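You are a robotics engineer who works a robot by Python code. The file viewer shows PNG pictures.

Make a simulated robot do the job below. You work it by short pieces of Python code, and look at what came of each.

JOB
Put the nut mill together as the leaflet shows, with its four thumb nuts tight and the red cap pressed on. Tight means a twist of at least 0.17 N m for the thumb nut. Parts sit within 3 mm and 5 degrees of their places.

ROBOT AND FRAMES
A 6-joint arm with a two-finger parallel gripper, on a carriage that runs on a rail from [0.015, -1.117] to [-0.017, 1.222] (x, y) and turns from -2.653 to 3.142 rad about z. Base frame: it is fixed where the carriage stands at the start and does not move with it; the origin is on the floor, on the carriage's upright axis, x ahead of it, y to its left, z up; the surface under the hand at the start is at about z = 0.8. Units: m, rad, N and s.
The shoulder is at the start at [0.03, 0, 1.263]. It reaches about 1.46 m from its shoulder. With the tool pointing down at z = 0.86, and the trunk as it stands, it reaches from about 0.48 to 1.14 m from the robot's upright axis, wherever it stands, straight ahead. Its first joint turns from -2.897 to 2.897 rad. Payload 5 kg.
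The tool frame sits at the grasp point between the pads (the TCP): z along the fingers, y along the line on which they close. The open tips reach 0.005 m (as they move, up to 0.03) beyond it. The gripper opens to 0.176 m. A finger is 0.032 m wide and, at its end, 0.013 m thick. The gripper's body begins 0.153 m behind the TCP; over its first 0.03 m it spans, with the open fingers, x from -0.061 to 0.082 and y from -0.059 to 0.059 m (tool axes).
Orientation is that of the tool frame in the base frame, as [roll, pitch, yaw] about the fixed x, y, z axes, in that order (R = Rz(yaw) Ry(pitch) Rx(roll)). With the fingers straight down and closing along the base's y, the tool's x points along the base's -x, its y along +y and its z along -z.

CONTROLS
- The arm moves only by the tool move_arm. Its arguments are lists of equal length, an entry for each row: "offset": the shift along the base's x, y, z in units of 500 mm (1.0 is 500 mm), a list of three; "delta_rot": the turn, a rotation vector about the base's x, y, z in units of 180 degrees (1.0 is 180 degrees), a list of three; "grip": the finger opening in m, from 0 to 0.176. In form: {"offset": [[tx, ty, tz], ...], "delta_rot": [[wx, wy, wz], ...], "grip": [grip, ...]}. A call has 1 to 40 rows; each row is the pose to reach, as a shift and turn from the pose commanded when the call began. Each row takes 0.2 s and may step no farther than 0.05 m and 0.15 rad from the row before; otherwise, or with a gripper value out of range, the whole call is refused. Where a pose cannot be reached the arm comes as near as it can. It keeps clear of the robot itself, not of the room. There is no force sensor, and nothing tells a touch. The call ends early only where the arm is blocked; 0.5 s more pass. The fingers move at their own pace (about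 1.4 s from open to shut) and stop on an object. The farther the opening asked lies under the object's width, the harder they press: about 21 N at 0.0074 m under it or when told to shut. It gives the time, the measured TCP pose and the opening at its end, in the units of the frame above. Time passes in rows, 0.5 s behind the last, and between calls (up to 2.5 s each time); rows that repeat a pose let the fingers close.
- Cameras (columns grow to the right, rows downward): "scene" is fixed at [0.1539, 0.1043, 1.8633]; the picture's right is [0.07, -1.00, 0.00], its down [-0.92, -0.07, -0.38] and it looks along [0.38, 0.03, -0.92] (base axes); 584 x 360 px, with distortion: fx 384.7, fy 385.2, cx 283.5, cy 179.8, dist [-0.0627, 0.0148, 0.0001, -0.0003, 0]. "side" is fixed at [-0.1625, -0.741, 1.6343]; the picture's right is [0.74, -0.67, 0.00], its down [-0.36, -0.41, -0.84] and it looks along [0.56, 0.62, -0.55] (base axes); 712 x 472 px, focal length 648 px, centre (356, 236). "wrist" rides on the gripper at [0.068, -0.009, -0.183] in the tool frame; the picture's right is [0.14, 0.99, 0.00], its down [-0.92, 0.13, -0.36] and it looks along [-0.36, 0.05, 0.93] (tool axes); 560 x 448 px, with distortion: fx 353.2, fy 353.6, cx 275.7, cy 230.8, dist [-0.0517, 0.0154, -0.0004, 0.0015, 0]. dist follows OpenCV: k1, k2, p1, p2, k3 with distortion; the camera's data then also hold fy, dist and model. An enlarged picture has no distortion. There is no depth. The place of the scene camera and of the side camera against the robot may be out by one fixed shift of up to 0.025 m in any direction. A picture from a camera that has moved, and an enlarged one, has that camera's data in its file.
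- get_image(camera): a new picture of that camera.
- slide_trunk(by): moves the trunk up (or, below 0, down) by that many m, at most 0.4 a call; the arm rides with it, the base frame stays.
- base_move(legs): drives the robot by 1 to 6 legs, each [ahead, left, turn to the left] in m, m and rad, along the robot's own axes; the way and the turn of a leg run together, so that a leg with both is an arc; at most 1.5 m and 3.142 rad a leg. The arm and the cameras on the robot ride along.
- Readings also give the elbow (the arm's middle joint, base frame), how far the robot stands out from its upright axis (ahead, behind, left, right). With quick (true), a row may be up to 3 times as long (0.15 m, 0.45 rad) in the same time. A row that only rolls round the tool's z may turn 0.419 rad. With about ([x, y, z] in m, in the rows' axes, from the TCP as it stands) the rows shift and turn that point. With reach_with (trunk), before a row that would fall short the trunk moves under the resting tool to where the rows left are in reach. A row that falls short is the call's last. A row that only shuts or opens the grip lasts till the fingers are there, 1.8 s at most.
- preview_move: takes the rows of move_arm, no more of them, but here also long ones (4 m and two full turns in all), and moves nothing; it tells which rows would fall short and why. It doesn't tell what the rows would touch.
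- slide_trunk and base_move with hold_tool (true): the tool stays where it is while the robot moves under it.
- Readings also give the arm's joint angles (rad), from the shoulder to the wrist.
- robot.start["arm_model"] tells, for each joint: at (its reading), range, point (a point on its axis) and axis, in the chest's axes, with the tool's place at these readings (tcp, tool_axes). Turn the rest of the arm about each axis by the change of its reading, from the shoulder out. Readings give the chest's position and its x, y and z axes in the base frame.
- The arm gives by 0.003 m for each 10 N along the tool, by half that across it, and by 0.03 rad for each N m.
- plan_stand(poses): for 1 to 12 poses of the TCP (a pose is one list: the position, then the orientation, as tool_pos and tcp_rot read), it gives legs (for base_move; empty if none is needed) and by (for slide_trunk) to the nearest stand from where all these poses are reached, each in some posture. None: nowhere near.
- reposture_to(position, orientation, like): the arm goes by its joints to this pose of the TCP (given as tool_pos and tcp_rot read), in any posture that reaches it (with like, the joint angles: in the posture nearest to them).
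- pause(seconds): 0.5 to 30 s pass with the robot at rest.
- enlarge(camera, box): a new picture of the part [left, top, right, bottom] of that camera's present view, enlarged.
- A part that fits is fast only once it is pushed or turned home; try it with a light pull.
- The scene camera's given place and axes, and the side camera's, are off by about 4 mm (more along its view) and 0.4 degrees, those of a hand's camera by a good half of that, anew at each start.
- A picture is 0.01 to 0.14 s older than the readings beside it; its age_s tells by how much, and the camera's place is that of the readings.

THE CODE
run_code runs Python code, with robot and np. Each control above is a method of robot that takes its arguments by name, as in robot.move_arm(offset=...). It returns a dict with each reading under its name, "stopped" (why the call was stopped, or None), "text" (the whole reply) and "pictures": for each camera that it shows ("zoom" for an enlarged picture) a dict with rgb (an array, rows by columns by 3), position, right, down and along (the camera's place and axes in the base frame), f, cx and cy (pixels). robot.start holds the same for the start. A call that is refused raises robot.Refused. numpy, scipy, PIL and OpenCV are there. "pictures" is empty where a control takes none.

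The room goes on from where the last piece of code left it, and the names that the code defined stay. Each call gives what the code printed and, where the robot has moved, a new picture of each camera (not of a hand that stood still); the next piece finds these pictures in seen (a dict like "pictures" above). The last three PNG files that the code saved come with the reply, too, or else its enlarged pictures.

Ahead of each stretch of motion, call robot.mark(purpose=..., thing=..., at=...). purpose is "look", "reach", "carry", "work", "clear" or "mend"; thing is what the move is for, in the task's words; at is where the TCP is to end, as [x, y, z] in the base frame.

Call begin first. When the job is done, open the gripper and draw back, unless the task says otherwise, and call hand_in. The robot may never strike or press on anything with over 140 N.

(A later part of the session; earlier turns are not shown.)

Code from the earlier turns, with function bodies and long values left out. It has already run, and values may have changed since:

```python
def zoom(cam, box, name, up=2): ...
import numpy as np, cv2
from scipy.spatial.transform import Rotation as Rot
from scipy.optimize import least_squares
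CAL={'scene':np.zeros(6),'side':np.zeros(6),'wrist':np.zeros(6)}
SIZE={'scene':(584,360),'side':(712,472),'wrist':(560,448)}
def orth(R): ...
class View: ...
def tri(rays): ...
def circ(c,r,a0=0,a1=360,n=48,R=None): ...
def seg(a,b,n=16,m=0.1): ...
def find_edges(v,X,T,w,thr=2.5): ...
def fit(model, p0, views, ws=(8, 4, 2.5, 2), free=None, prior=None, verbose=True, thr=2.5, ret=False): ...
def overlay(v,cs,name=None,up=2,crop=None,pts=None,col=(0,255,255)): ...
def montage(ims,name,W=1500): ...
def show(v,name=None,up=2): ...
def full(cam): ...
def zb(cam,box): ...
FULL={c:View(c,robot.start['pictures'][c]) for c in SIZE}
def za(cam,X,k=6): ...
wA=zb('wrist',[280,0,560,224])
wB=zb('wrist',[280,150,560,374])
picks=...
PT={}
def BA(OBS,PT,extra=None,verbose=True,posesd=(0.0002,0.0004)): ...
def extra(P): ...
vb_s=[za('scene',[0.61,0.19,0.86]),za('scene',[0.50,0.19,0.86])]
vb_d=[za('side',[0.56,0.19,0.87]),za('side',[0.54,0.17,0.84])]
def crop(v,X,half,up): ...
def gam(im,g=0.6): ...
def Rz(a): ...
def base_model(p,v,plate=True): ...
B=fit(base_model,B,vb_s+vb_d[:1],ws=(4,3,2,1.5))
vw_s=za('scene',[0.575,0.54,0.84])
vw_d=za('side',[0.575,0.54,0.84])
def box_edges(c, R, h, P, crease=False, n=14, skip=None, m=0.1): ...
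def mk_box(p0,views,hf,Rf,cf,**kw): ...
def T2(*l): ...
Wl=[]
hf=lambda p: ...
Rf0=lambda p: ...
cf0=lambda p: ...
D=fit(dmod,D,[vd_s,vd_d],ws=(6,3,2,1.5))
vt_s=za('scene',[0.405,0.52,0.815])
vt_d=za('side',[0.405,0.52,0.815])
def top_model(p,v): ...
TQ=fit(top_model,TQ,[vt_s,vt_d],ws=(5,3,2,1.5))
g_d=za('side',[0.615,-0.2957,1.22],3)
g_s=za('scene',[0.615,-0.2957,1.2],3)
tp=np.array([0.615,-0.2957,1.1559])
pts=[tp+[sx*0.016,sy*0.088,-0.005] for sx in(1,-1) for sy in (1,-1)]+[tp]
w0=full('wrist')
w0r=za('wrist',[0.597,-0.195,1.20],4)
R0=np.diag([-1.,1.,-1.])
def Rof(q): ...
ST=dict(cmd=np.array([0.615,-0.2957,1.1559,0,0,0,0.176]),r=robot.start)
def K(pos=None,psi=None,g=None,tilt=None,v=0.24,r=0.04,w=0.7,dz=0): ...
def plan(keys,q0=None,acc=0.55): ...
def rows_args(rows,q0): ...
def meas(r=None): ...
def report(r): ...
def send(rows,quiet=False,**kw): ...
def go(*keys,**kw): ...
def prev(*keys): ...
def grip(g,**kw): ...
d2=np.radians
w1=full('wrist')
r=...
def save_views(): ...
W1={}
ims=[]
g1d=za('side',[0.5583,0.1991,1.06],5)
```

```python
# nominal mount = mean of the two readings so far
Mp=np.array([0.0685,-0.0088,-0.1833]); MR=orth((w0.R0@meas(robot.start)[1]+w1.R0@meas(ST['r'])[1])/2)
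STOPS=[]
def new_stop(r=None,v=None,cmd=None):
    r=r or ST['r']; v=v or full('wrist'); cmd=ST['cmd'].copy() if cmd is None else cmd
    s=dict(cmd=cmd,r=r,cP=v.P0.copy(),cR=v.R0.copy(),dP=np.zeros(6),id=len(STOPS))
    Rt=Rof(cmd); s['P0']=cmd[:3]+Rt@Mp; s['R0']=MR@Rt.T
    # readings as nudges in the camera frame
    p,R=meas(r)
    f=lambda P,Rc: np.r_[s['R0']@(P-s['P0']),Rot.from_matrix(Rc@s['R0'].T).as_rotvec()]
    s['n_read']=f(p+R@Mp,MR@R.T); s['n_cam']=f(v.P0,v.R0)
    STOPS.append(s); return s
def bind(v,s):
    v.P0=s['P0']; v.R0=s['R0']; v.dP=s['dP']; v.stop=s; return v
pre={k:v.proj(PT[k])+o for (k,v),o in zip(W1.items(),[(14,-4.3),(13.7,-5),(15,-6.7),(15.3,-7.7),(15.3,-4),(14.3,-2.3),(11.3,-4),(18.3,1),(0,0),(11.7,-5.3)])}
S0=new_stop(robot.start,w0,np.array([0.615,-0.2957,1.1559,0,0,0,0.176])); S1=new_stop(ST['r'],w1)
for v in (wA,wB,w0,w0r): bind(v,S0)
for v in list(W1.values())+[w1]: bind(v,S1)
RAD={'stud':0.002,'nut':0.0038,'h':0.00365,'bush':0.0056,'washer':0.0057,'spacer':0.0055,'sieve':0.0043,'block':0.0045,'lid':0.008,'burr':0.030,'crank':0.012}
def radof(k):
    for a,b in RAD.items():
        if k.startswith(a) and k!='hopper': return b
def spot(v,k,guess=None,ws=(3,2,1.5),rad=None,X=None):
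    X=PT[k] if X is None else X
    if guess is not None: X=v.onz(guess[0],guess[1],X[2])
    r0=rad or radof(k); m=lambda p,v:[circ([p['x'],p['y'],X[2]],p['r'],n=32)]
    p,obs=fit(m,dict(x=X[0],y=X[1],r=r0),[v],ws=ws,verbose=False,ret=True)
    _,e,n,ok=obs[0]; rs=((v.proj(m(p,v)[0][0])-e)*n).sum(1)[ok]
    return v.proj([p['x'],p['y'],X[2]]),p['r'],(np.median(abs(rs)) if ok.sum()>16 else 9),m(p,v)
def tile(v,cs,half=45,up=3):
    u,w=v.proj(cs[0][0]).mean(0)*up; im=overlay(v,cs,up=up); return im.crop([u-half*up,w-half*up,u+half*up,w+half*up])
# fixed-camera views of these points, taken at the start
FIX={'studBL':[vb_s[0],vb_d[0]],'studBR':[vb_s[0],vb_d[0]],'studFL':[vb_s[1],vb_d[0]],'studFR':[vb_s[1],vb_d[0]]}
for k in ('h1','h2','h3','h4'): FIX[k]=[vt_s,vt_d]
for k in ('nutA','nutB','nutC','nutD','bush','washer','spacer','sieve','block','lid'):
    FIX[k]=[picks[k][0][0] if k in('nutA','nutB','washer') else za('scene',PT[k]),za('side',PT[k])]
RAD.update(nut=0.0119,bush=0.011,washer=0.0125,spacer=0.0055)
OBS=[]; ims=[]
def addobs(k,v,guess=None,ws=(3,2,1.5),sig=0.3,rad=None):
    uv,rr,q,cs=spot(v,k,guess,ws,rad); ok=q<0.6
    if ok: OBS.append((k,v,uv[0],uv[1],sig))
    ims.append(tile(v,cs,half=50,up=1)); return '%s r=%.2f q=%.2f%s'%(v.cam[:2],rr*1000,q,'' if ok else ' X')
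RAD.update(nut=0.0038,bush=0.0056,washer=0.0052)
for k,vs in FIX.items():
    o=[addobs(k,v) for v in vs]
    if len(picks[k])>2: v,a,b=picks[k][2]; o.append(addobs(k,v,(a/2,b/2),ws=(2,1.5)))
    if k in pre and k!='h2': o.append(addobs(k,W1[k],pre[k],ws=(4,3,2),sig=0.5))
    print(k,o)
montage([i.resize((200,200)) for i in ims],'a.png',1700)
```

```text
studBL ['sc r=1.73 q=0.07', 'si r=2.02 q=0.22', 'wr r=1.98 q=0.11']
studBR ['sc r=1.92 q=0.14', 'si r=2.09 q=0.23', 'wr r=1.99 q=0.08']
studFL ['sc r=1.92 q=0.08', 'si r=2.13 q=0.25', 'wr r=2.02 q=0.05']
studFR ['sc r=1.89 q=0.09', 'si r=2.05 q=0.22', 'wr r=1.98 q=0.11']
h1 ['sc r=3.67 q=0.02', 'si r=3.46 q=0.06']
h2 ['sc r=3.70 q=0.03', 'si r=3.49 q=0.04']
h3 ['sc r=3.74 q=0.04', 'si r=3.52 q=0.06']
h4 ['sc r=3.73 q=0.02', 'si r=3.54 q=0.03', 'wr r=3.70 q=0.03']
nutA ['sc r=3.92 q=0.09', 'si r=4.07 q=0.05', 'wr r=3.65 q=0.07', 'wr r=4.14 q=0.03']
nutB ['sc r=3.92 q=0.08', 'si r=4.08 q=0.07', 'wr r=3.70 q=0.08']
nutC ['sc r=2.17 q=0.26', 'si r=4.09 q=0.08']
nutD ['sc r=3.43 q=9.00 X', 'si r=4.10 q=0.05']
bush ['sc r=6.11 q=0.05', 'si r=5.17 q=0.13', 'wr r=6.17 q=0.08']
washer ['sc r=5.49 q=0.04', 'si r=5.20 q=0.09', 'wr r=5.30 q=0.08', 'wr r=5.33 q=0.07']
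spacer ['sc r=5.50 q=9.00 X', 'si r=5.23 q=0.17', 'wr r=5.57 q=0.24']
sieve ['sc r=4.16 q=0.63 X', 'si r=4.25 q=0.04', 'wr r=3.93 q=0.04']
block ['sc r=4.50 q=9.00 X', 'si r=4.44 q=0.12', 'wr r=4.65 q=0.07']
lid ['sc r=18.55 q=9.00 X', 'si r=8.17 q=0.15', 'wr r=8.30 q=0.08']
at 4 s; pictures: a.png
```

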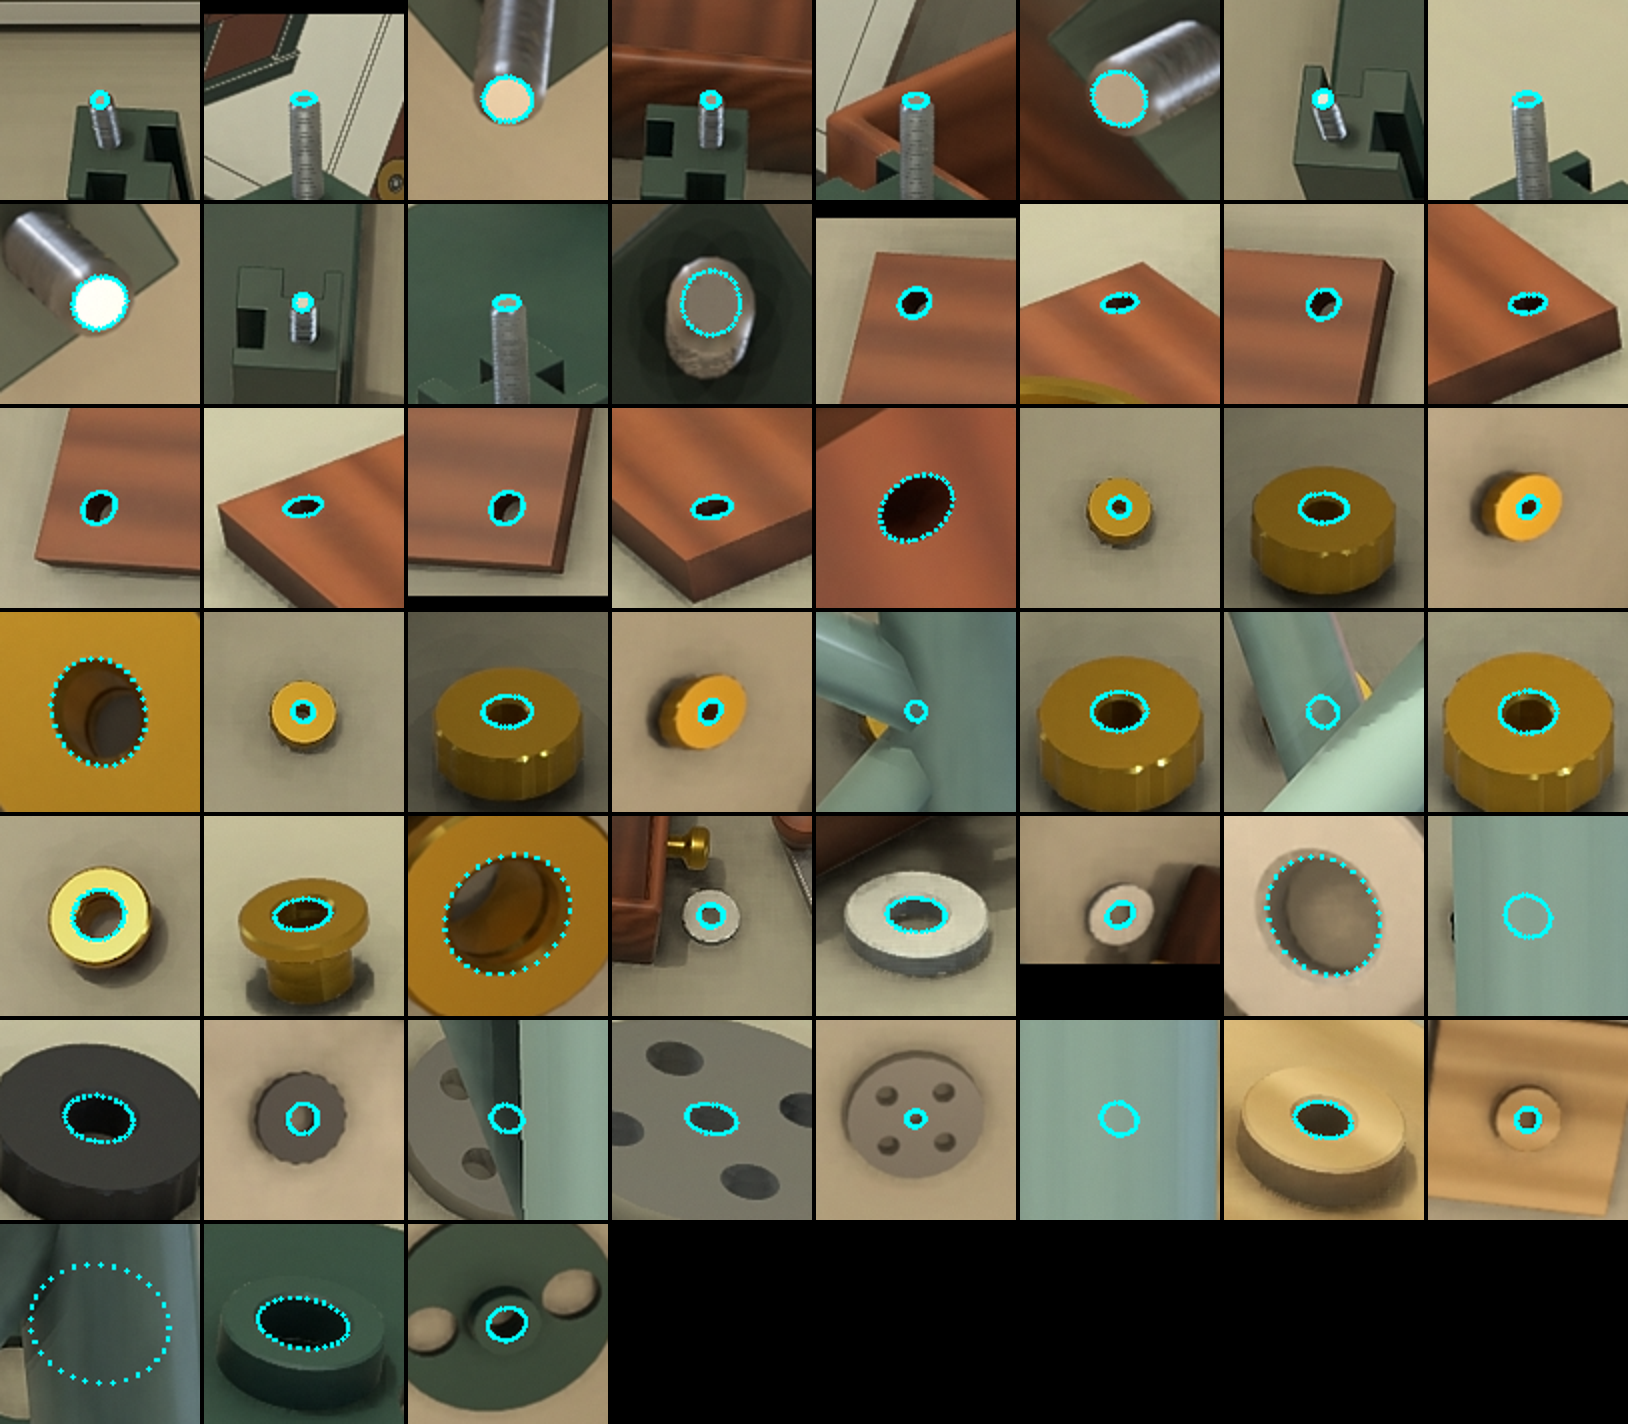

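```python
OBS=[o for o in OBS if not((o[0]=='nutC' and o[1].cam=='scene') or (o[0]=='bush' and o[1].cam=='side'))]
ims=[]
for k in ('nutC','nutD','spacer','sieve','block','lid'):
    v,a,b=picks[k][0]; print(k,addobs(k,v,(a/2,b/2),ws=(2,1.5)))
print(addobs('bush',FIX['bush'][1],rad=0.0062,ws=(1.5,1.5)))
from scipy.sparse import lil_matrix
SIG=dict(cmd=(0.0005,0.0015),read=(0.0007,0.0015),cam=(0.0007,0.002))
def BA(verbose=1,extra=None):
    names=sorted({o[0] for o in OBS}); cams=['scene','side','wrist']
    st=[s for s in STOPS if any(getattr(o[1],'stop',None) is s for o in OBS)]
    x0=np.concatenate([CAL[c] for c in cams]+[np.zeros(3)]+[PT[n] for n in names]+[s['dP'].copy() for s in st])
    nP=21+3*len(names); oi=[names.index(o[0]) for o in OBS]
    wi=[[id(s) for s in st].index(id(o[1].stop)) if o[1].cam=='wrist' else -1 for o in OBS]
    for s in st: s['dP'][:]=0
    groups={}
    for j,o in enumerate(OBS): groups.setdefault(id(o[1]),[]).append(j)
    UV=np.array([o[2:4] for o in OBS]); SG=np.array([o[4] for o in OBS])[:,None]; oi=np.array(oi)
    sg=lambda k: np.repeat(SIG[k],3)
    def res(x):
        cal={c:x[6*i:6*i+6] for i,c in enumerate(cams)}; sh=x[18:21]; P=x[21:nP].reshape(-1,3); W=x[nP:].reshape(-1,6)
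        pr=np.zeros_like(UV)
        for js in groups.values():
            v=OBS[js[0]][1]; pr[js]=v.proj(P[oi[js]],cal[v.cam]+(W[wi[js[0]]] if wi[js[0]]>=0 else 0))
        out=[((pr-UV)/SG).ravel()]
        for c in ('scene','side'):
            out.append((cal[c][:3]-FULL[c].R0@sh)/np.array([.003,.003,.005])); out.append(cal[c][3:]/0.005)
        out+= [sh/0.012, cal['wrist'][:3]/np.array([.0017,.0017,.003]), cal['wrist'][3:]/0.003]
        for s,w in zip(st,W):
            if not s.get('loaded'): out.append(w/sg('cmd'))
            out+=[(w-s['n_read'])/sg('read'),(w-s['n_cam'])/sg('cam')]
        out.append(np.array((extra or extra0)(dict(zip(names,P)))))
        return np.concatenate(out)
    s_=least_squares(res,x0,x_scale=1e-3,loss='soft_l1',f_scale=2.0,max_nfev=40)
    x=s_.x
    for i,c in enumerate(cams): CAL[c]=x[6*i:6*i+6].copy()
    for n,p in zip(names,x[21:nP].reshape(-1,3)): PT[n]=p.copy()
    for s,w in zip(st,x[nP:].reshape(-1,6)): s['dP'][:]=w
    sd=np.sqrt(np.diag(np.linalg.inv(s_.jac.T@s_.jac)))
    if verbose:
        for i,c in enumerate(cams): print(c,np.round(CAL[c]*1000,2),'+-',np.round(sd[6*i:6*i+6]*1000,1))
        for s in st: print('stop',s['id'],'true-cmd',np.round(s['dP']*1000,1),'read-true',np.round((s['n_read']-s['dP'])*1000,1),'cam-true',np.round((s['n_cam']-s['dP'])*1000,1))
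        for i,n in enumerate(names):
            rs=[(o[1].cam[:2],np.round(s_.fun[2*j:2*j+2]*o[4],1).tolist()) for j,o in enumerate(OBS) if o[0]==n]
            if verbose>1: print(n,PT[n],np.round(sd[21+3*i:24+3*i]*1000,1),rs)
            elif max(np.abs(r[1]).max() for r in rs)>1.0: print('  big',n,rs)
    return s_
def extra0(P):
    o=[]
    for g in (['studBL','studBR','studFL','studFR'],['nutA','nutB','nutC','nutD'],['h1','h2','h3','h4']):
        z=np.array([P[k][2] for k in g]); o+=list((z-z.mean())/0.00005)
    return o
s=BA(2)
```

```text
nutC sc r=3.96 q=0.11
nutD sc r=3.99 q=0.09
spacer sc r=5.45 q=0.22
sieve sc r=3.99 q=0.03
block sc r=4.61 q=0.05
lid sc r=8.38 q=0.12
si r=5.19 q=0.14
scene [ 4.02 -7.14  8.24 -1.05  3.25  3.24] +- [1.6 1.9 2.7 1.4 1.4 1.8]
side [10.57 -1.25  7.63 -2.5  -1.92  5.26] +- [2.  2.5 2.5 0.7 1.7 1.2]
wrist [-1.1  -0.2  -0.46 -2.83  2.   -0.14] +- [1.3 1.5 2.8 1.6 1.3 1.8]
stop 0 true-cmd [-0.2 -0.4 -0.4 -0.  -0.2 -0.9] read-true [ 0.1  0.2  0.4  1.1 -0.4  1.3] cam-true [-0.5 -0.9 -0.9 -1.   0.7 -0.1]
stop 1 true-cmd [ 0.6 -0.6 -0.6 -0.2  0.1  1.3] read-true [ 0.3 -0.4 -1.  -0.8  0.  -1. ] cam-true [ 1.1 -0.9 -0.4  1.3 -1.1  0.4]
block [ 0.6929 -0.2219  0.8205] [2.  1.5 3.3] [('si', [0.1, 0.0]), ('wr', [0.3, -0.2]), ('sc', [0.0, -0.2])]
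bush [0.4384 0.3472 0.8174] [1.6 1.7 3.2] [('sc', [-0.1, 0.4]), ('wr', [-0.7, -0.2]), ('si', [-0.1, -0.3])]
h1 [0.4673 0.5817 0.8121] [1.9 2.3 3.3] [('sc', [0.0, -0.0]), ('si', [-0.0, -0.0])]
h2 [0.469  0.4562 0.8121] [1.8 2.  3.3] [('sc', [0.0, -0.0]), ('si', [-0.0, 0.0])]
h3 [0.3421 0.58   0.8121] [1.7 2.3 3.3] [('sc', [-0.0, -0.1]), ('si', [-0.0, 0.1])]
h4 [0.3439 0.4545 0.8121] [1.6 1.9 3.3] [('sc', [0.0, -0.1]), ('si', [0.2, 0.2]), ('wr', [0.4, 0.2])]
lid [ 0.8332 -0.0595  0.8169] [2.4 1.7 3.3] [('si', [-0.1, -0.0]), ('wr', [-0.1, 0.1]), ('sc', [0.0, 0.0])]
nutA [0.5537 0.0352 0.8148] [1.7 1.4 3.3] [('sc', [-0.0, -0.2]), ('si', [-0.2, 0.1]), ('wr', [0.0, 0.1]), ('wr', [-0.2, -0.1])]
nutB [0.4774 0.0432 0.8148] [1.5 1.3 3.3] [('sc', [0.0, -0.2]), ('si', [-0.1, 0.2]), ('wr', [0.1, 0.1])]
nutC [ 0.3861 -0.0819  0.8148] [1.3 1.1 3.3] [('si', [-0.0, 0.0]), ('sc', [0.0, -0.0])]
nutD [ 0.3767 -0.1489  0.8148] [1.3 1.1 3.3] [('si', [-0.0, -0.1]), ('sc', [0.1, 0.0])]
sieve [ 0.8234 -0.1873  0.8092] [2.3 1.7 3.3] [('si', [-0.0, 0.0]), ('wr', [0.0, -0.0]), ('sc', [0.1, -0.1])]
spacer [ 0.5866 -0.2045  0.81  ] [1.7 1.4 3.3] [('si', [0.0, -0.1]), ('wr', [-0.6, -0.1]), ('sc', [-0.4, 0.1])]
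studBL [0.6182 0.2505 0.9008] [1.9 1.7 3.1] [('sc', [0.1, -0.1]), ('si', [0.1, -0.0]), ('wr', [0.3, -0.0])]
studBR [0.6201 0.1253 0.9008] [1.8 1.5 3.1] [('sc', [0.1, 0.2]), ('si', [0.1, -0.2]), ('wr', [0.1, 0.0])]
studFL [0.493  0.2487 0.9008] [1.6 1.6 3.1] [('sc', [-0.1, 0.0]), ('si', [-0.0, -0.1]), ('wr', [-0.1, -0.1])]
studFR [0.4948 0.1234 0.9008] [1.5 1.4 3.1] [('sc', [0.0, -0.0]), ('si', [0.1, 0.2]), ('wr', [0.1, 0.1])]
washer [0.6721 0.0373 0.8059] [1.9 1.5 3.3] [('sc', [0.1, 0.1]), ('si', [-0.1, 0.1]), ('wr', [0.1, 0.0]), ('wr', [-0.1, 0.1])]
at 4 s; pictures: none, as the robot has not moved
```

```python
def refit_all():
    global B,Wl,D,TQ
    B=fit(base_model,B,vb_s+vb_d[:1],ws=(3,2,1.5))
    Wl=[(fit(m,p,[vw_s,vw_d],ws=(5,3,2,1.5)),m) for p,m in Wl]
Rf=lambda p:Rz(p['yaw'])@Rot.from_euler('y',p['tilt']).as_matrix()
B.update(x=np.mean([PT[k][0] for k in PT if k.startswith('stud')]),y=np.mean([PT[k][1] for k in PT if k.startswith('stud')]))
for p,m in Wl: p['y']-=0.0027; p['z']-=0.0008
refit_all()
p=Wl[0][0]
r=go(K([p['x'],p['y']-0.02,0.99],psi=np.pi/2+p['yaw'],g=0.028,r=0.06),K([p['x'],p['y'],0.93],v=0.15))
S2=new_stop(); w2=bind(full('wrist'),S2)
overlay(w2,sum([m(p,vw_s) for p,m in Wl],[]),'a.png',pts=[PT[k] for k in PT])
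g2d=za('side',[p['x'],p['y'],0.92],6); show(g2d,'b.png')
```

```text
{'x': 0.55651, 'y': 0.18703, 'yaw': 0.01455, 'a': 0.07107, 'b': 0.04715, 'g0': 0.05758, 'g1': 0.06669, 'gd': 0.05381, 'zt': 0.87961, 's': 0.06264, 'zs': 0.90079, 'rs': 0.00195} med|r| 0.22 n=448
{'x': 0.52136, 'y': 0.55782, 'z': 0.87079, 'yaw': -0.0418, 'tilt': 0.00138, 'L': 0.10507, 't': 0.0073, 'H': 0.06349} med|r| 0.11 n=118
{'x': 0.56633, 'y': 0.55574, 'z': 0.87086, 'yaw': -0.04226, 'tilt': -0.00034, 'L': 0.10517, 't': 0.00726, 'H': 0.06349} med|r| 0.11 n=119
{'x': 0.61131, 'y': 0.5536, 'z': 0.87094, 'yaw': -0.04384, 'tilt': 0.00069, 'L': 0.10531, 't': 0.00726, 'H': 0.0634} med|r| 0.05 n=117
t=6.1 pos [0.5208 0.5605 0.93  ] err mm [-0.6  2.7  0. ] rot err mrad [-3.  -0.5  5.6] open 0.0288 j [-0.852, 0.824, 0.0, 1.887, -0.009, 0.435, -0.674]
at 6 s; pictures: scene, wrist, side, a.png, b.png
```

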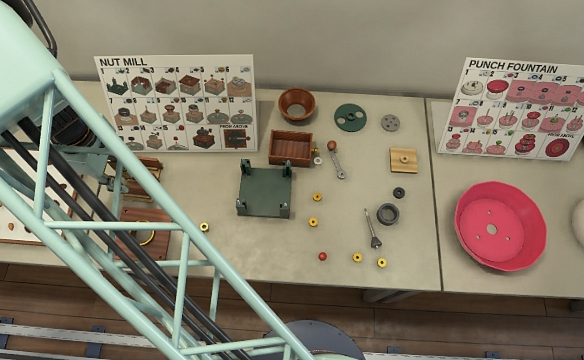

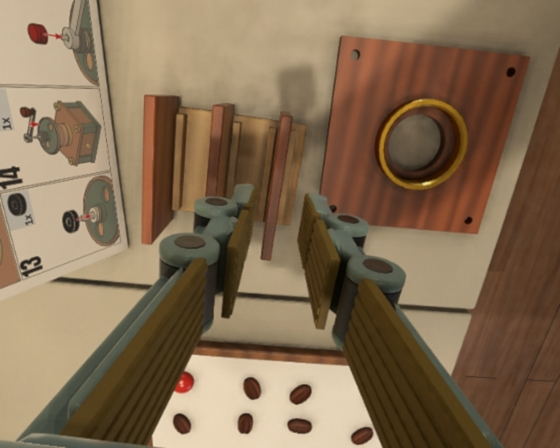

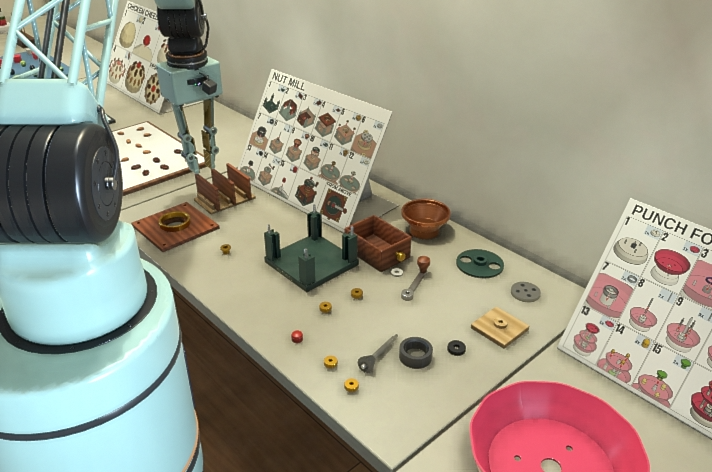

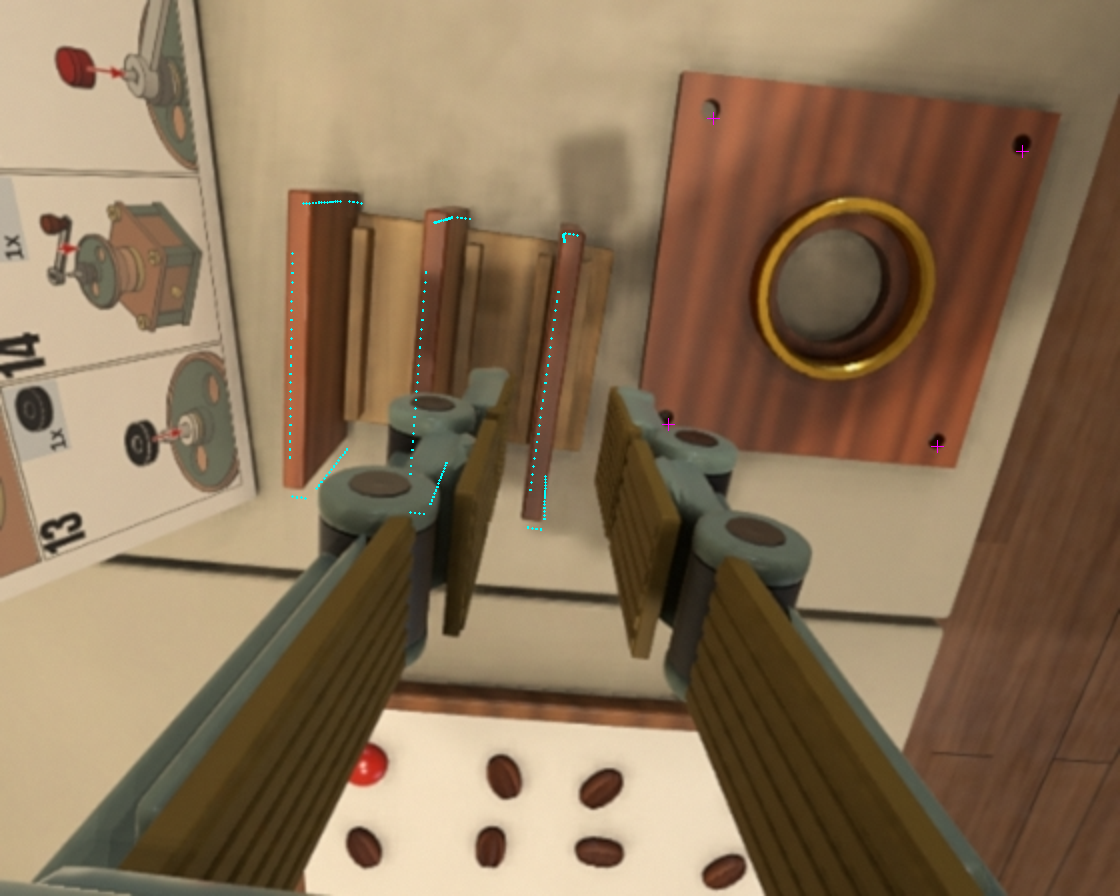

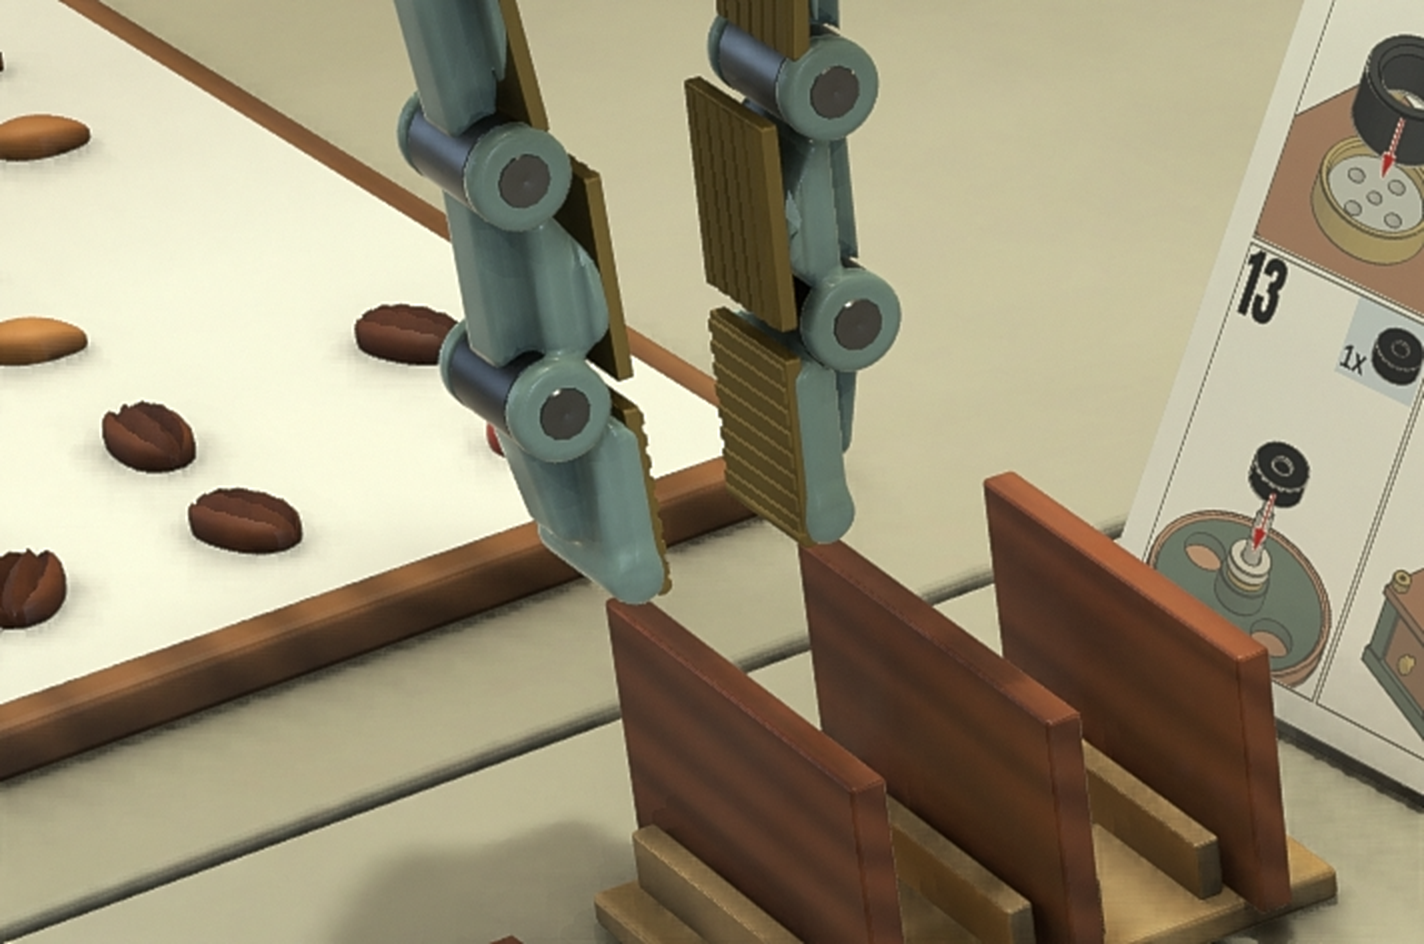

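```python
AM=robot.start['arm_model']
def FK(j,chest=(0.0004,-0.0003,1.2624),Rc=np.eye(3)):
    p=np.array(AM['tcp']); R=np.array(AM['tool_axes']).T
    for i in range(6,-1,-1):
        ax=np.array(AM['axis'][i]); 
        if np.linalg.norm(ax)<0.5: continue
        Q=Rot.from_rotvec(ax/np.linalg.norm(ax)*(j[i]-AM['at'][i])).as_matrix(); o=np.array(AM['point'][i])
        p=o+Q@(p-o); R=Q@R
    return np.array(chest)+Rc@p,Rc@R
w2b=full('wrist'); print(w2b.P0,S2['cP'], np.abs(w2b.img.astype(int)-w2.img).mean())
print(ST['r']['text'])
for s in STOPS:
    p,R=FK(s['r']['joint angles'],s['r']['chest position']); print('FK-cmd',np.round((p-s['cmd'][:3])*1000,1),np.round(Rot.from_matrix(R@Rof(s['cmd']).T).as_rotvec()*1000,1))
def wz(X,k=6,s=None):
    s=s or STOPS[-1]; v=FULLW[0]; u,w=v.proj(X); W,H=SIZE['wrist']; a=W/k/2; h=H/k/2
    if not(5<u<W-5 and 5<w<H-5): return None
    u=min(max(u,a),W-a); w=min(max(w,h),H-h)
    return bind(zb('wrist',[round(u-a),round(w-h),round(u+a),round(w+h)]),s)
FULLW=[w2]
ims=[]
for k,uv in (('h2',(710,108)),('h4',(1021,143)),('h3',(937,441))):
    v=wz(PT[k]); X=w2.onz(uv[0]/2,uv[1]/2,PT[k][2]); print(k,addobs(k,v,v.proj(X),ws=(6,3,2),sig=0.5))
SIG=dict(cmd=(0.0015,0.004),read=(0.0007,0.0015),cam=(0.0007,0.002))
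s=BA(1)
montage(ims,'a.png')
```

```text
[0.5262 0.4923 1.1132] [0.5262 0.4923 1.1132] 7.1250345450680275
time: 6.1
tool_pos: [0.5208, 0.5605, 0.93]
tcp_rot: [-3.141, -0.003, -1.607]
opening: 0.0288
joint angles: [-0.852, 0.824, 0.0, 1.887, -0.009, 0.435, -0.674]
elbow: [0.3632, 0.3809, 1.6721]
joints allow a turn about the tool's z of: [3.665, -2.269]
trunk travel left (down, up): [-0.23, 0.12]
robot x, y, heading: [0.0004, -0.0004, 0.002]
stands out: [0.59, 0.247, 1.454, 1.349]
chest position: [0.0005, -0.0001, 1.2624]
chest axes: [[1.0, -0.0001, -0.0001], [0.0001, 1.0, -0.0002], [0.0001, 0.0002, 1.0]]
FK-cmd [-0.6  0.3  0.2] [0.3 0.5 0. ]
FK-cmd [-0.1 -1.4  1.1] [-0.1 -1.6  4.5]
FK-cmd [-0.7  0.5 -1.1] [-5.9  0.1  5.2]
h2 wr r=3.81 q=0.13
h4 wr r=3.76 q=0.08
h3 wr r=3.76 q=0.08
scene [ 3.62 -7.23  8.57 -1.85  2.81  2.6 ] +- [1.4 1.8 2.7 1.2 1.2 1.7]
side [10.01 -1.46  7.92 -2.58 -2.92  5.22] +- [2.1 2.5 2.5 0.7 1.6 1.2]
wrist [-1.63  0.52  0.41 -2.03  2.43 -1.19] +- [1.3 1.3 2.6 1.4 1.3 1.7]
stop 0 true-cmd [-0.2 -0.8 -0.8 -0.2 -1.  -0.9] read-true [0.1 0.6 0.8 1.2 0.4 1.3] cam-true [-0.4 -0.4 -0.4 -0.9  1.5 -0.1]
stop 1 true-cmd [ 0.5 -1.  -1.2 -0.2  0.6  2. ] read-true [ 0.3 -0.1 -0.4 -0.8 -0.5 -1.7] cam-true [ 1.1 -0.5  0.2  1.3 -1.6 -0.3]
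stop 2 true-cmd [ 0.6  2.9  1.3 -3.4 -1.1  3.3] read-true [-0.6  0.2 -0.3  0.4 -0.8  2. ] cam-true [ 0.2  0.2 -0.  -1.7  0.1 -0.4]
at 6 s; pictures: a.png
```

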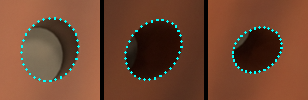

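```python
def true_tool(s):
    d=s['dP']; P=s['P0']+s['R0'].T@d[:3]; Rc=Rot.from_rotvec(d[3:]).as_matrix()@s['R0']
    R=Rc.T@MR; return P-R@Mp,R
def tell(s):
    p,R=true_tool(s); print('stop',s['id'],'true TCP',p,'minus cmd',np.round((p-s['cmd'][:3])*1000,2),'rot',np.round(Rot.from_matrix(R@Rof(s['cmd']).T).as_rotvec()*1000,1))
for s in STOPS: tell(s)
refit_all()
pT,RT=true_tool(S2)
wf=wz(pT+[0,0,-0.025],4); show(wf,'a.png')
def totool(X,s): p,R=true_tool(s); return R.T@(X-p)
for nm,a,b in (('pinD near',(565,413),(696,438)),('pinD far',(857,324),(432,403)),('pinP near',(524,180),(755,531)),('pinP far',(834,91),(379,484))):
    X,e=T2((g2d,*a),(w2,*b)); print(nm,totool(X,S2)*1000,e)
```

```text
stop 0 true TCP [ 0.6139 -0.2959  1.1564] minus cmd [-1.07 -0.18  0.49] rot [ 1.2  0.3 -0.4]
stop 1 true TCP [0.5588 0.1991 1.0307] minus cmd [-1.18 -0.87  0.75] rot [-1.  -0.9  1.7]
stop 2 true TCP [0.5203 0.5603 0.9296] minus cmd [-1.04  2.48 -0.43] rot [-3.4 -0.5  3.4]
{'x': 0.55762, 'y': 0.18705, 'yaw': 0.014, 'a': 0.07109, 'b': 0.04717, 'g0': 0.05759, 'g1': 0.06672, 'gd': 0.05383, 'zt': 0.87951, 's': 0.06266, 'zs': 0.9007, 'rs': 0.00195} med|r| 0.21 n=448
{'x': 0.52277, 'y': 0.55795, 'z': 0.8706, 'yaw': -0.04251, 'tilt': 0.0006, 'L': 0.1051, 't': 0.00728, 'H': 0.06353} med|r| 0.10 n=118
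{'x': 0.56776, 'y': 0.55585, 'z': 0.87066, 'yaw': -0.04292, 'tilt': -0.00131, 'L': 0.10519, 't': 0.00725, 'H': 0.06256} med|r| 0.09 n=119
{'x': 0.61276, 'y': 0.55368, 'z': 0.87074, 'yaw': -0.04452, 'tilt': -3e-05, 'L': 0.10533, 't': 0.00725, 'H': 0.06342} med|r| 0.04 n=117
pinD near [ 15.6253  32.6698 -19.6247] [0.0005087779051669364, 0.0005087779051667976]
pinD far [ 15.6858 -32.2456 -19.6538] [0.00042569065351492636, 0.0004256906535148455]
pinP near [ 15.5546  33.9305 -69.7512] [0.0005660814686827373, 0.000566081468682643]
pinP far [ 15.7225 -33.4994 -70.0147] [0.0003714622086131852, 0.0003714622086133189]
at 6 s; pictures: a.png
```

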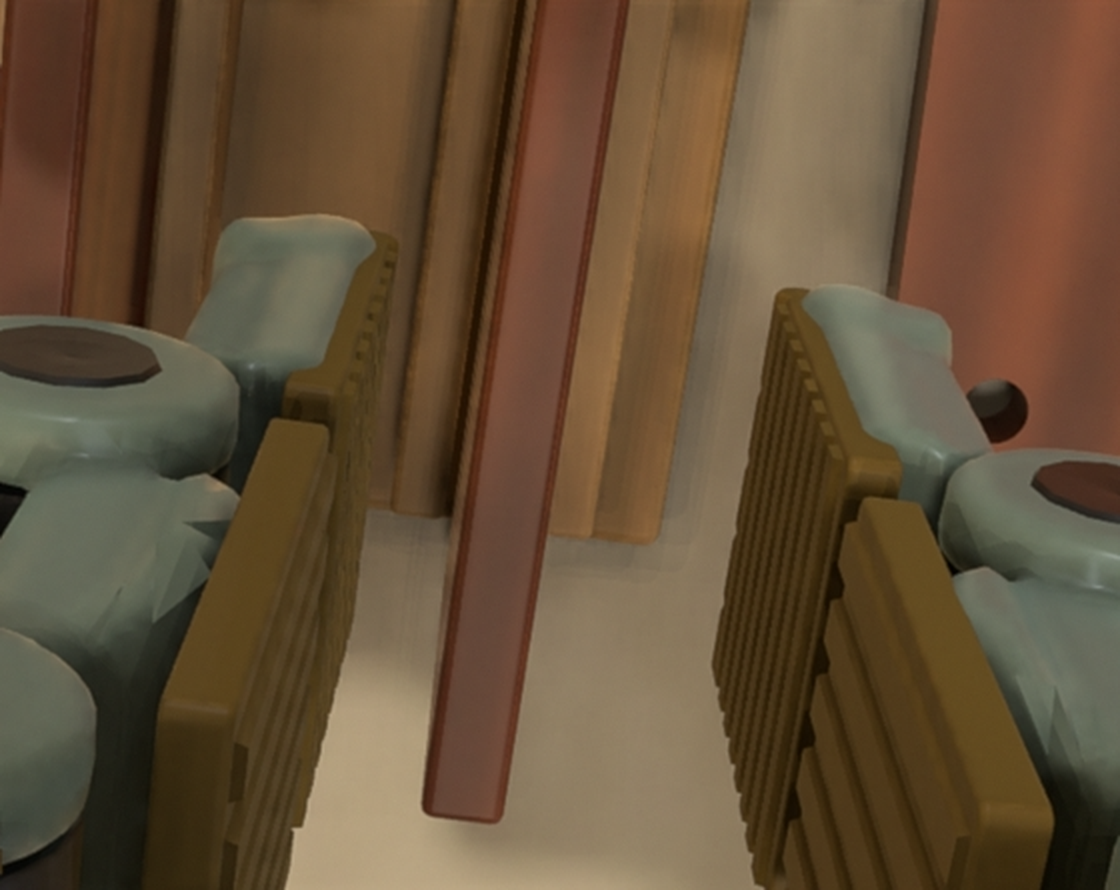

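```python
for nm,a,b in (('tip far',(803,541),(398,237)),('tip near',(672,588),(777,292)),('tip far back',(726,484),(350,640)),('top far',(796,362),(335,385)),('top near',(640,408),(846,455)),('mid far bottom',(783,330),(328,428)),('mid near bottom',(632,376),(862,503))):
    X,e=T2((g2d,*a),(wf,*b)); print(nm,totool(X,S2)*1000,np.round(e,4))
# tips at the other two openings (side picture + plane x_tool=0.016)
def on_toolplane(v,u,w,s,x=0.016):
    p,R=true_tool(s); P,d=v.ray(u/2,w/2); n=R[:,0]; t=(x-n@(P-p))/(n@d); return totool(P+t*d,s)*1000
for nm,v,s,pts in (('0.176',g_d,S0,[(338,599),(946,872),(301,421),(1049,731),(319,236),(1103,532)]),('0.08',g1d,S1,[(508,738),(908,748),(403,536),(990,552),(379,301),(992,316)])):
    print(nm,[np.round(on_toolplane(v,*q,s),1).tolist() for q in pts])
```

```text
tip far [ 14.6888 -14.4209  23.9181] [0.0001 0.0001]
tip near [13.9855 14.9513 25.3691] [0.0002 0.0002]
tip far back [-18.3091 -14.5337  23.7834] [0.0002 0.0002]
top far [ 15.2436 -16.9803 -15.671 ] [0.0006 0.0006]
top near [ 14.4526  16.3141 -15.2948] [0.0004 0.0004]
mid far bottom [ 14.3282 -16.2577 -22.5911] [0.0001 0.0001]
mid near bottom [ 13.7283  16.7294 -22.1593] [0.0004 0.0004]
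0.176 [[16.0, 89.3, 0.4], [16.0, -89.2, 0.1], [16.0, 107.7, -43.8], [16.0, -105.1, -44.4], [16.0, 108.9, -94.1], [16.0, -106.2, -94.3]]
0.08 [[16.0, 40.2, 24.5], [16.0, -40.9, 24.1], [16.0, 58.7, -20.2], [16.0, -58.1, -20.3], [16.0, 60.1, -70.8], [16.0, -59.2, -71.1]]
at 6 s; pictures: none, as the robot has not moved
```

```python
def tipz(op): return (-158.5+np.sqrt(88.6**2-(op*500+19.3-46.6)**2)+95.3)/1000
BIAS=np.array([-0.00105,0.0,0.0003])
p=Wl[0][0]
def stop():
    s=new_stop(); FULLW[0]=bind(full('wrist'),s); 
    w=np.repeat([1/0.0007**2,1/0.0015**2],3); w2_=np.repeat([1/0.0007**2,1/0.002**2],3)
    s['dP'][:]=(s['n_read']*w+s['n_cam']*w2_)/(w+w2_); return s
robot.mark(purpose='reach',thing='first wall panel',at=[p['x'],p['y'],0.86])
go(K(np.array([p['x'],p['y']-0.001,0.860])-BIAS,v=0.12))
grip(0.0)
S3=stop(); tell(S3); show(FULLW[0],'a.png')
show(za('side',[p['x'],p['y'],0.86]),'b.png')
```

```text
t=7.4 pos [0.5245 0.5578 0.8602] err mm [0.7 0.9 0.5] rot err mrad [ 1.9 -2.7  4.6] open 0.0288 j [-0.846, 0.92, 0.0, 1.878, -0.003, 0.344, -0.682] 
t=8.5 pos [0.5233 0.5579 0.8581] err mm [-0.5  1.  -1.6] rot err mrad [ 1.9 -2.7  4.6] open 0.0078 j [-0.846, 0.922, 0.0, 1.878, -0.003, 0.34, -0.682] 
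stop 3 true TCP [0.5232 0.5582 0.8581] minus cmd [-0.58  1.28 -1.61] rot [ 0.8 -2.3  3.3]
at 9 s; pictures: scene, wrist, side, a.png, b.png
```

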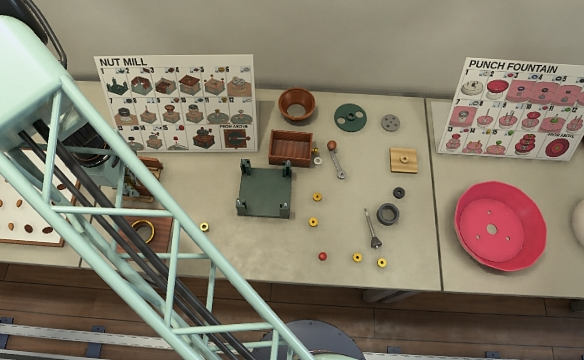

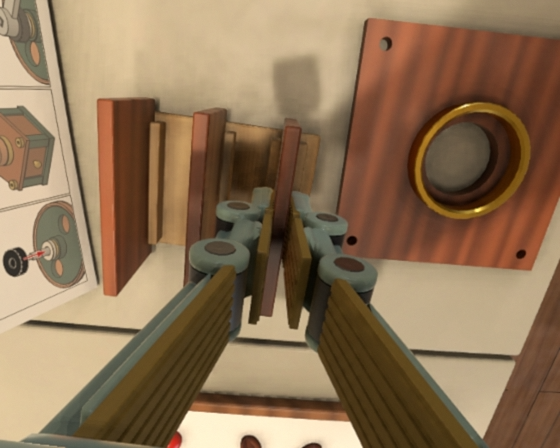

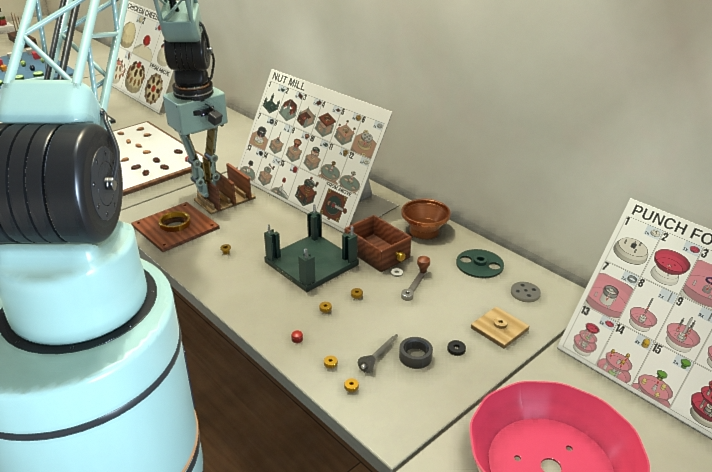

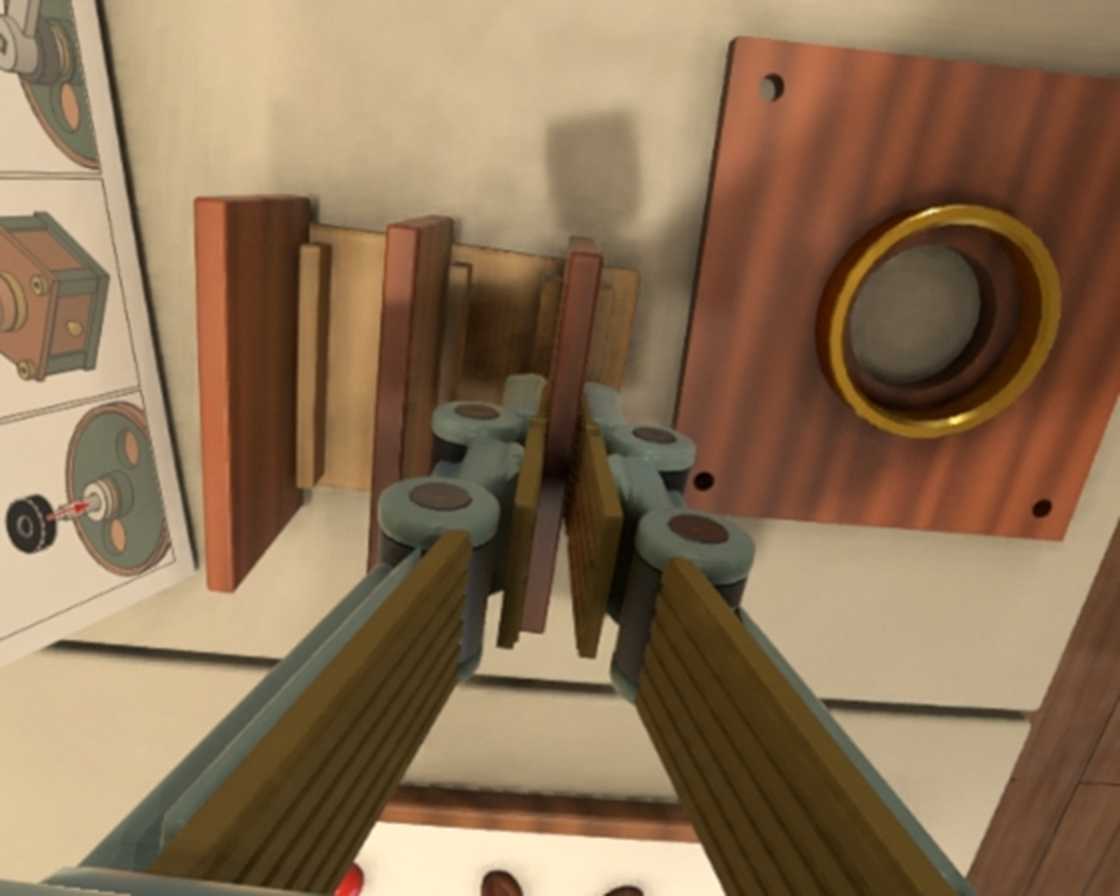

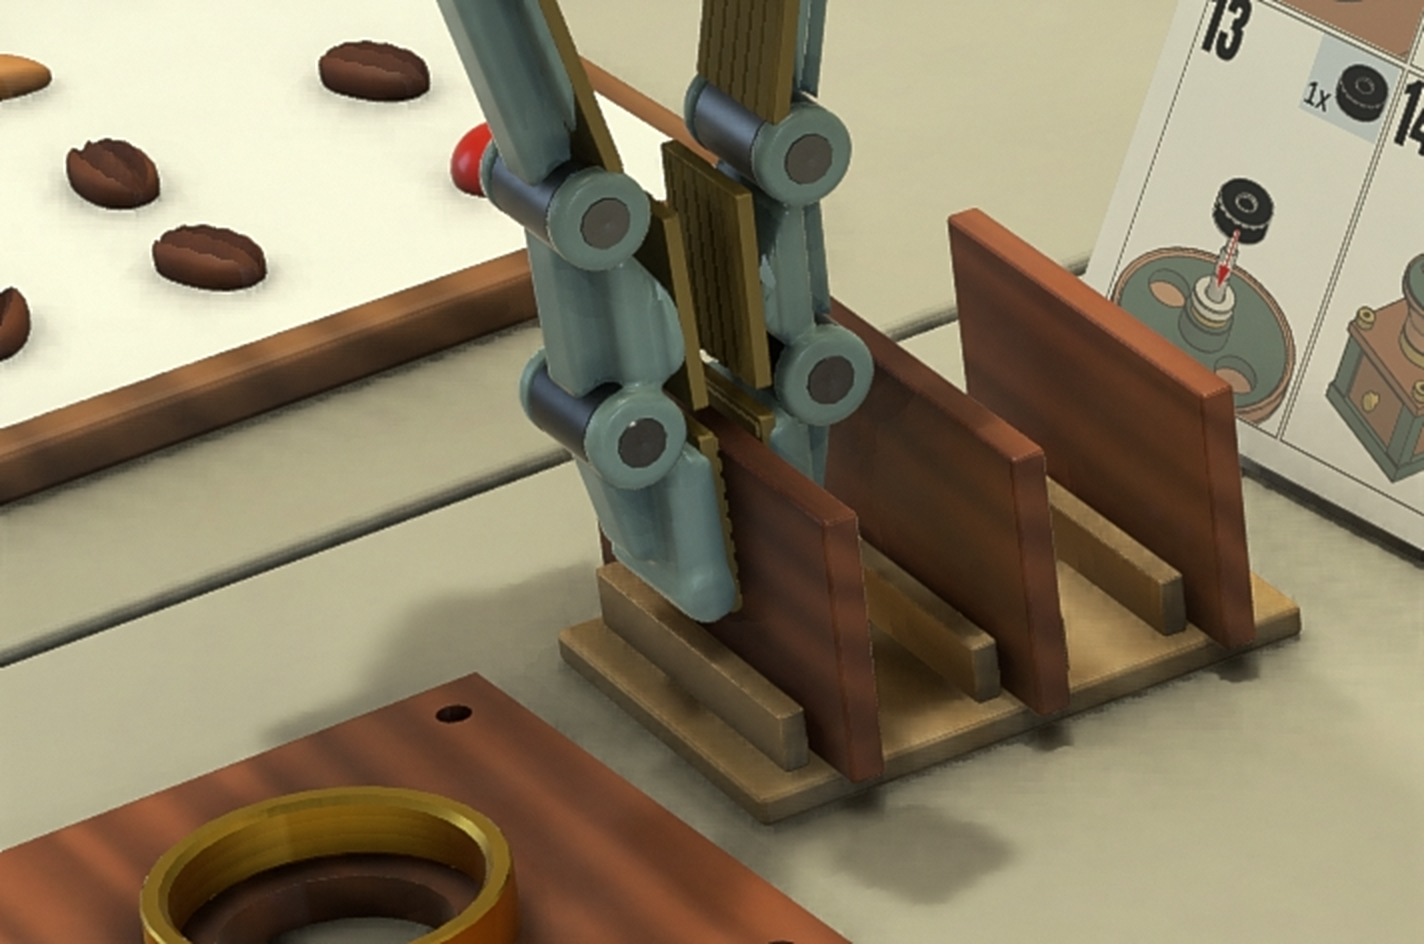

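```python
ims=[]
for k in ('h1','h2','h3'):
    v=wz(PT[k]); print(k,addobs(k,v,ws=(12,6,3,2),sig=0.5))
S3['loaded']=True
s=BA(0); tell(S3); refit_all()
def Bw(l): return np.array([B['x'],B['y'],0])+Rz(B['yaw'])@np.array(l,float)
gc=(B['g0']+B['g1'])/2
tgt=Bw([0,gc,0.938])
robot.mark(purpose='carry',thing='first wall panel',at=Bw([0,gc,0.868]).tolist())
go(K(dz=0.11,r=0.05),K(tgt+[0,0,0.04]-BIAS,psi=B['yaw'],r=0.035),K(tgt-BIAS,v=0.1))
S4=stop(); tell(S4)
overlay(FULLW[0],base_model(B,None),'a.png')
v4d=za('side',tgt-[0,0,0.04]); show(v4d,'b.png')
```

```text
h1 wr r=3.76 q=0.08
h2 wr r=3.79 q=0.12
h3 wr r=3.75 q=0.08
stop 3 true TCP [0.5234 0.5587 0.8584] minus cmd [-0.44  1.75 -1.29] rot [ 1.4 -2.2  2.3]
{'x': 0.55799, 'y': 0.18669, 'yaw': 0.01393, 'a': 0.0711, 'b': 0.04718, 'g0': 0.05761, 'g1': 0.06674, 'gd': 0.05384, 'zt': 0.87918, 's': 0.06268, 'zs': 0.90038, 'rs': 0.00195} med|r| 0.20 n=448
{'x': 0.52318, 'y': 0.55767, 'z': 0.87022, 'yaw': -0.04253, 'tilt': 0.00036, 'L': 0.10511, 't': 0.00727, 'H': 0.06356} med|r| 0.10 n=118
{'x': 0.56818, 'y': 0.55556, 'z': 0.87029, 'yaw': -0.04298, 'tilt': -0.00128, 'L': 0.1052, 't': 0.00725, 'H': 0.06354} med|r| 0.10 n=119
{'x': 0.61319, 'y': 0.5534, 'z': 0.87036, 'yaw': -0.0445, 'tilt': -0.00031, 'L': 0.10534, 't': 0.00725, 'H': 0.06344} med|r| 0.04 n=117
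t=12.2 pos [0.5563 0.2503 0.9395] err mm [-1.9  1.4  1.8] rot err mrad [-1.6  2.   0.7] open 0.0078 j [-0.443, 0.709, 0.0, 2.257, 0.003, 0.18, 0.426] 
stop 4 true TCP [0.5558 0.25   0.9389] minus cmd [-2.38  1.15  1.2 ] rot [-1.2  2.3 -0.5]
at 12 s; pictures: scene, wrist, side, a.png, b.png
```

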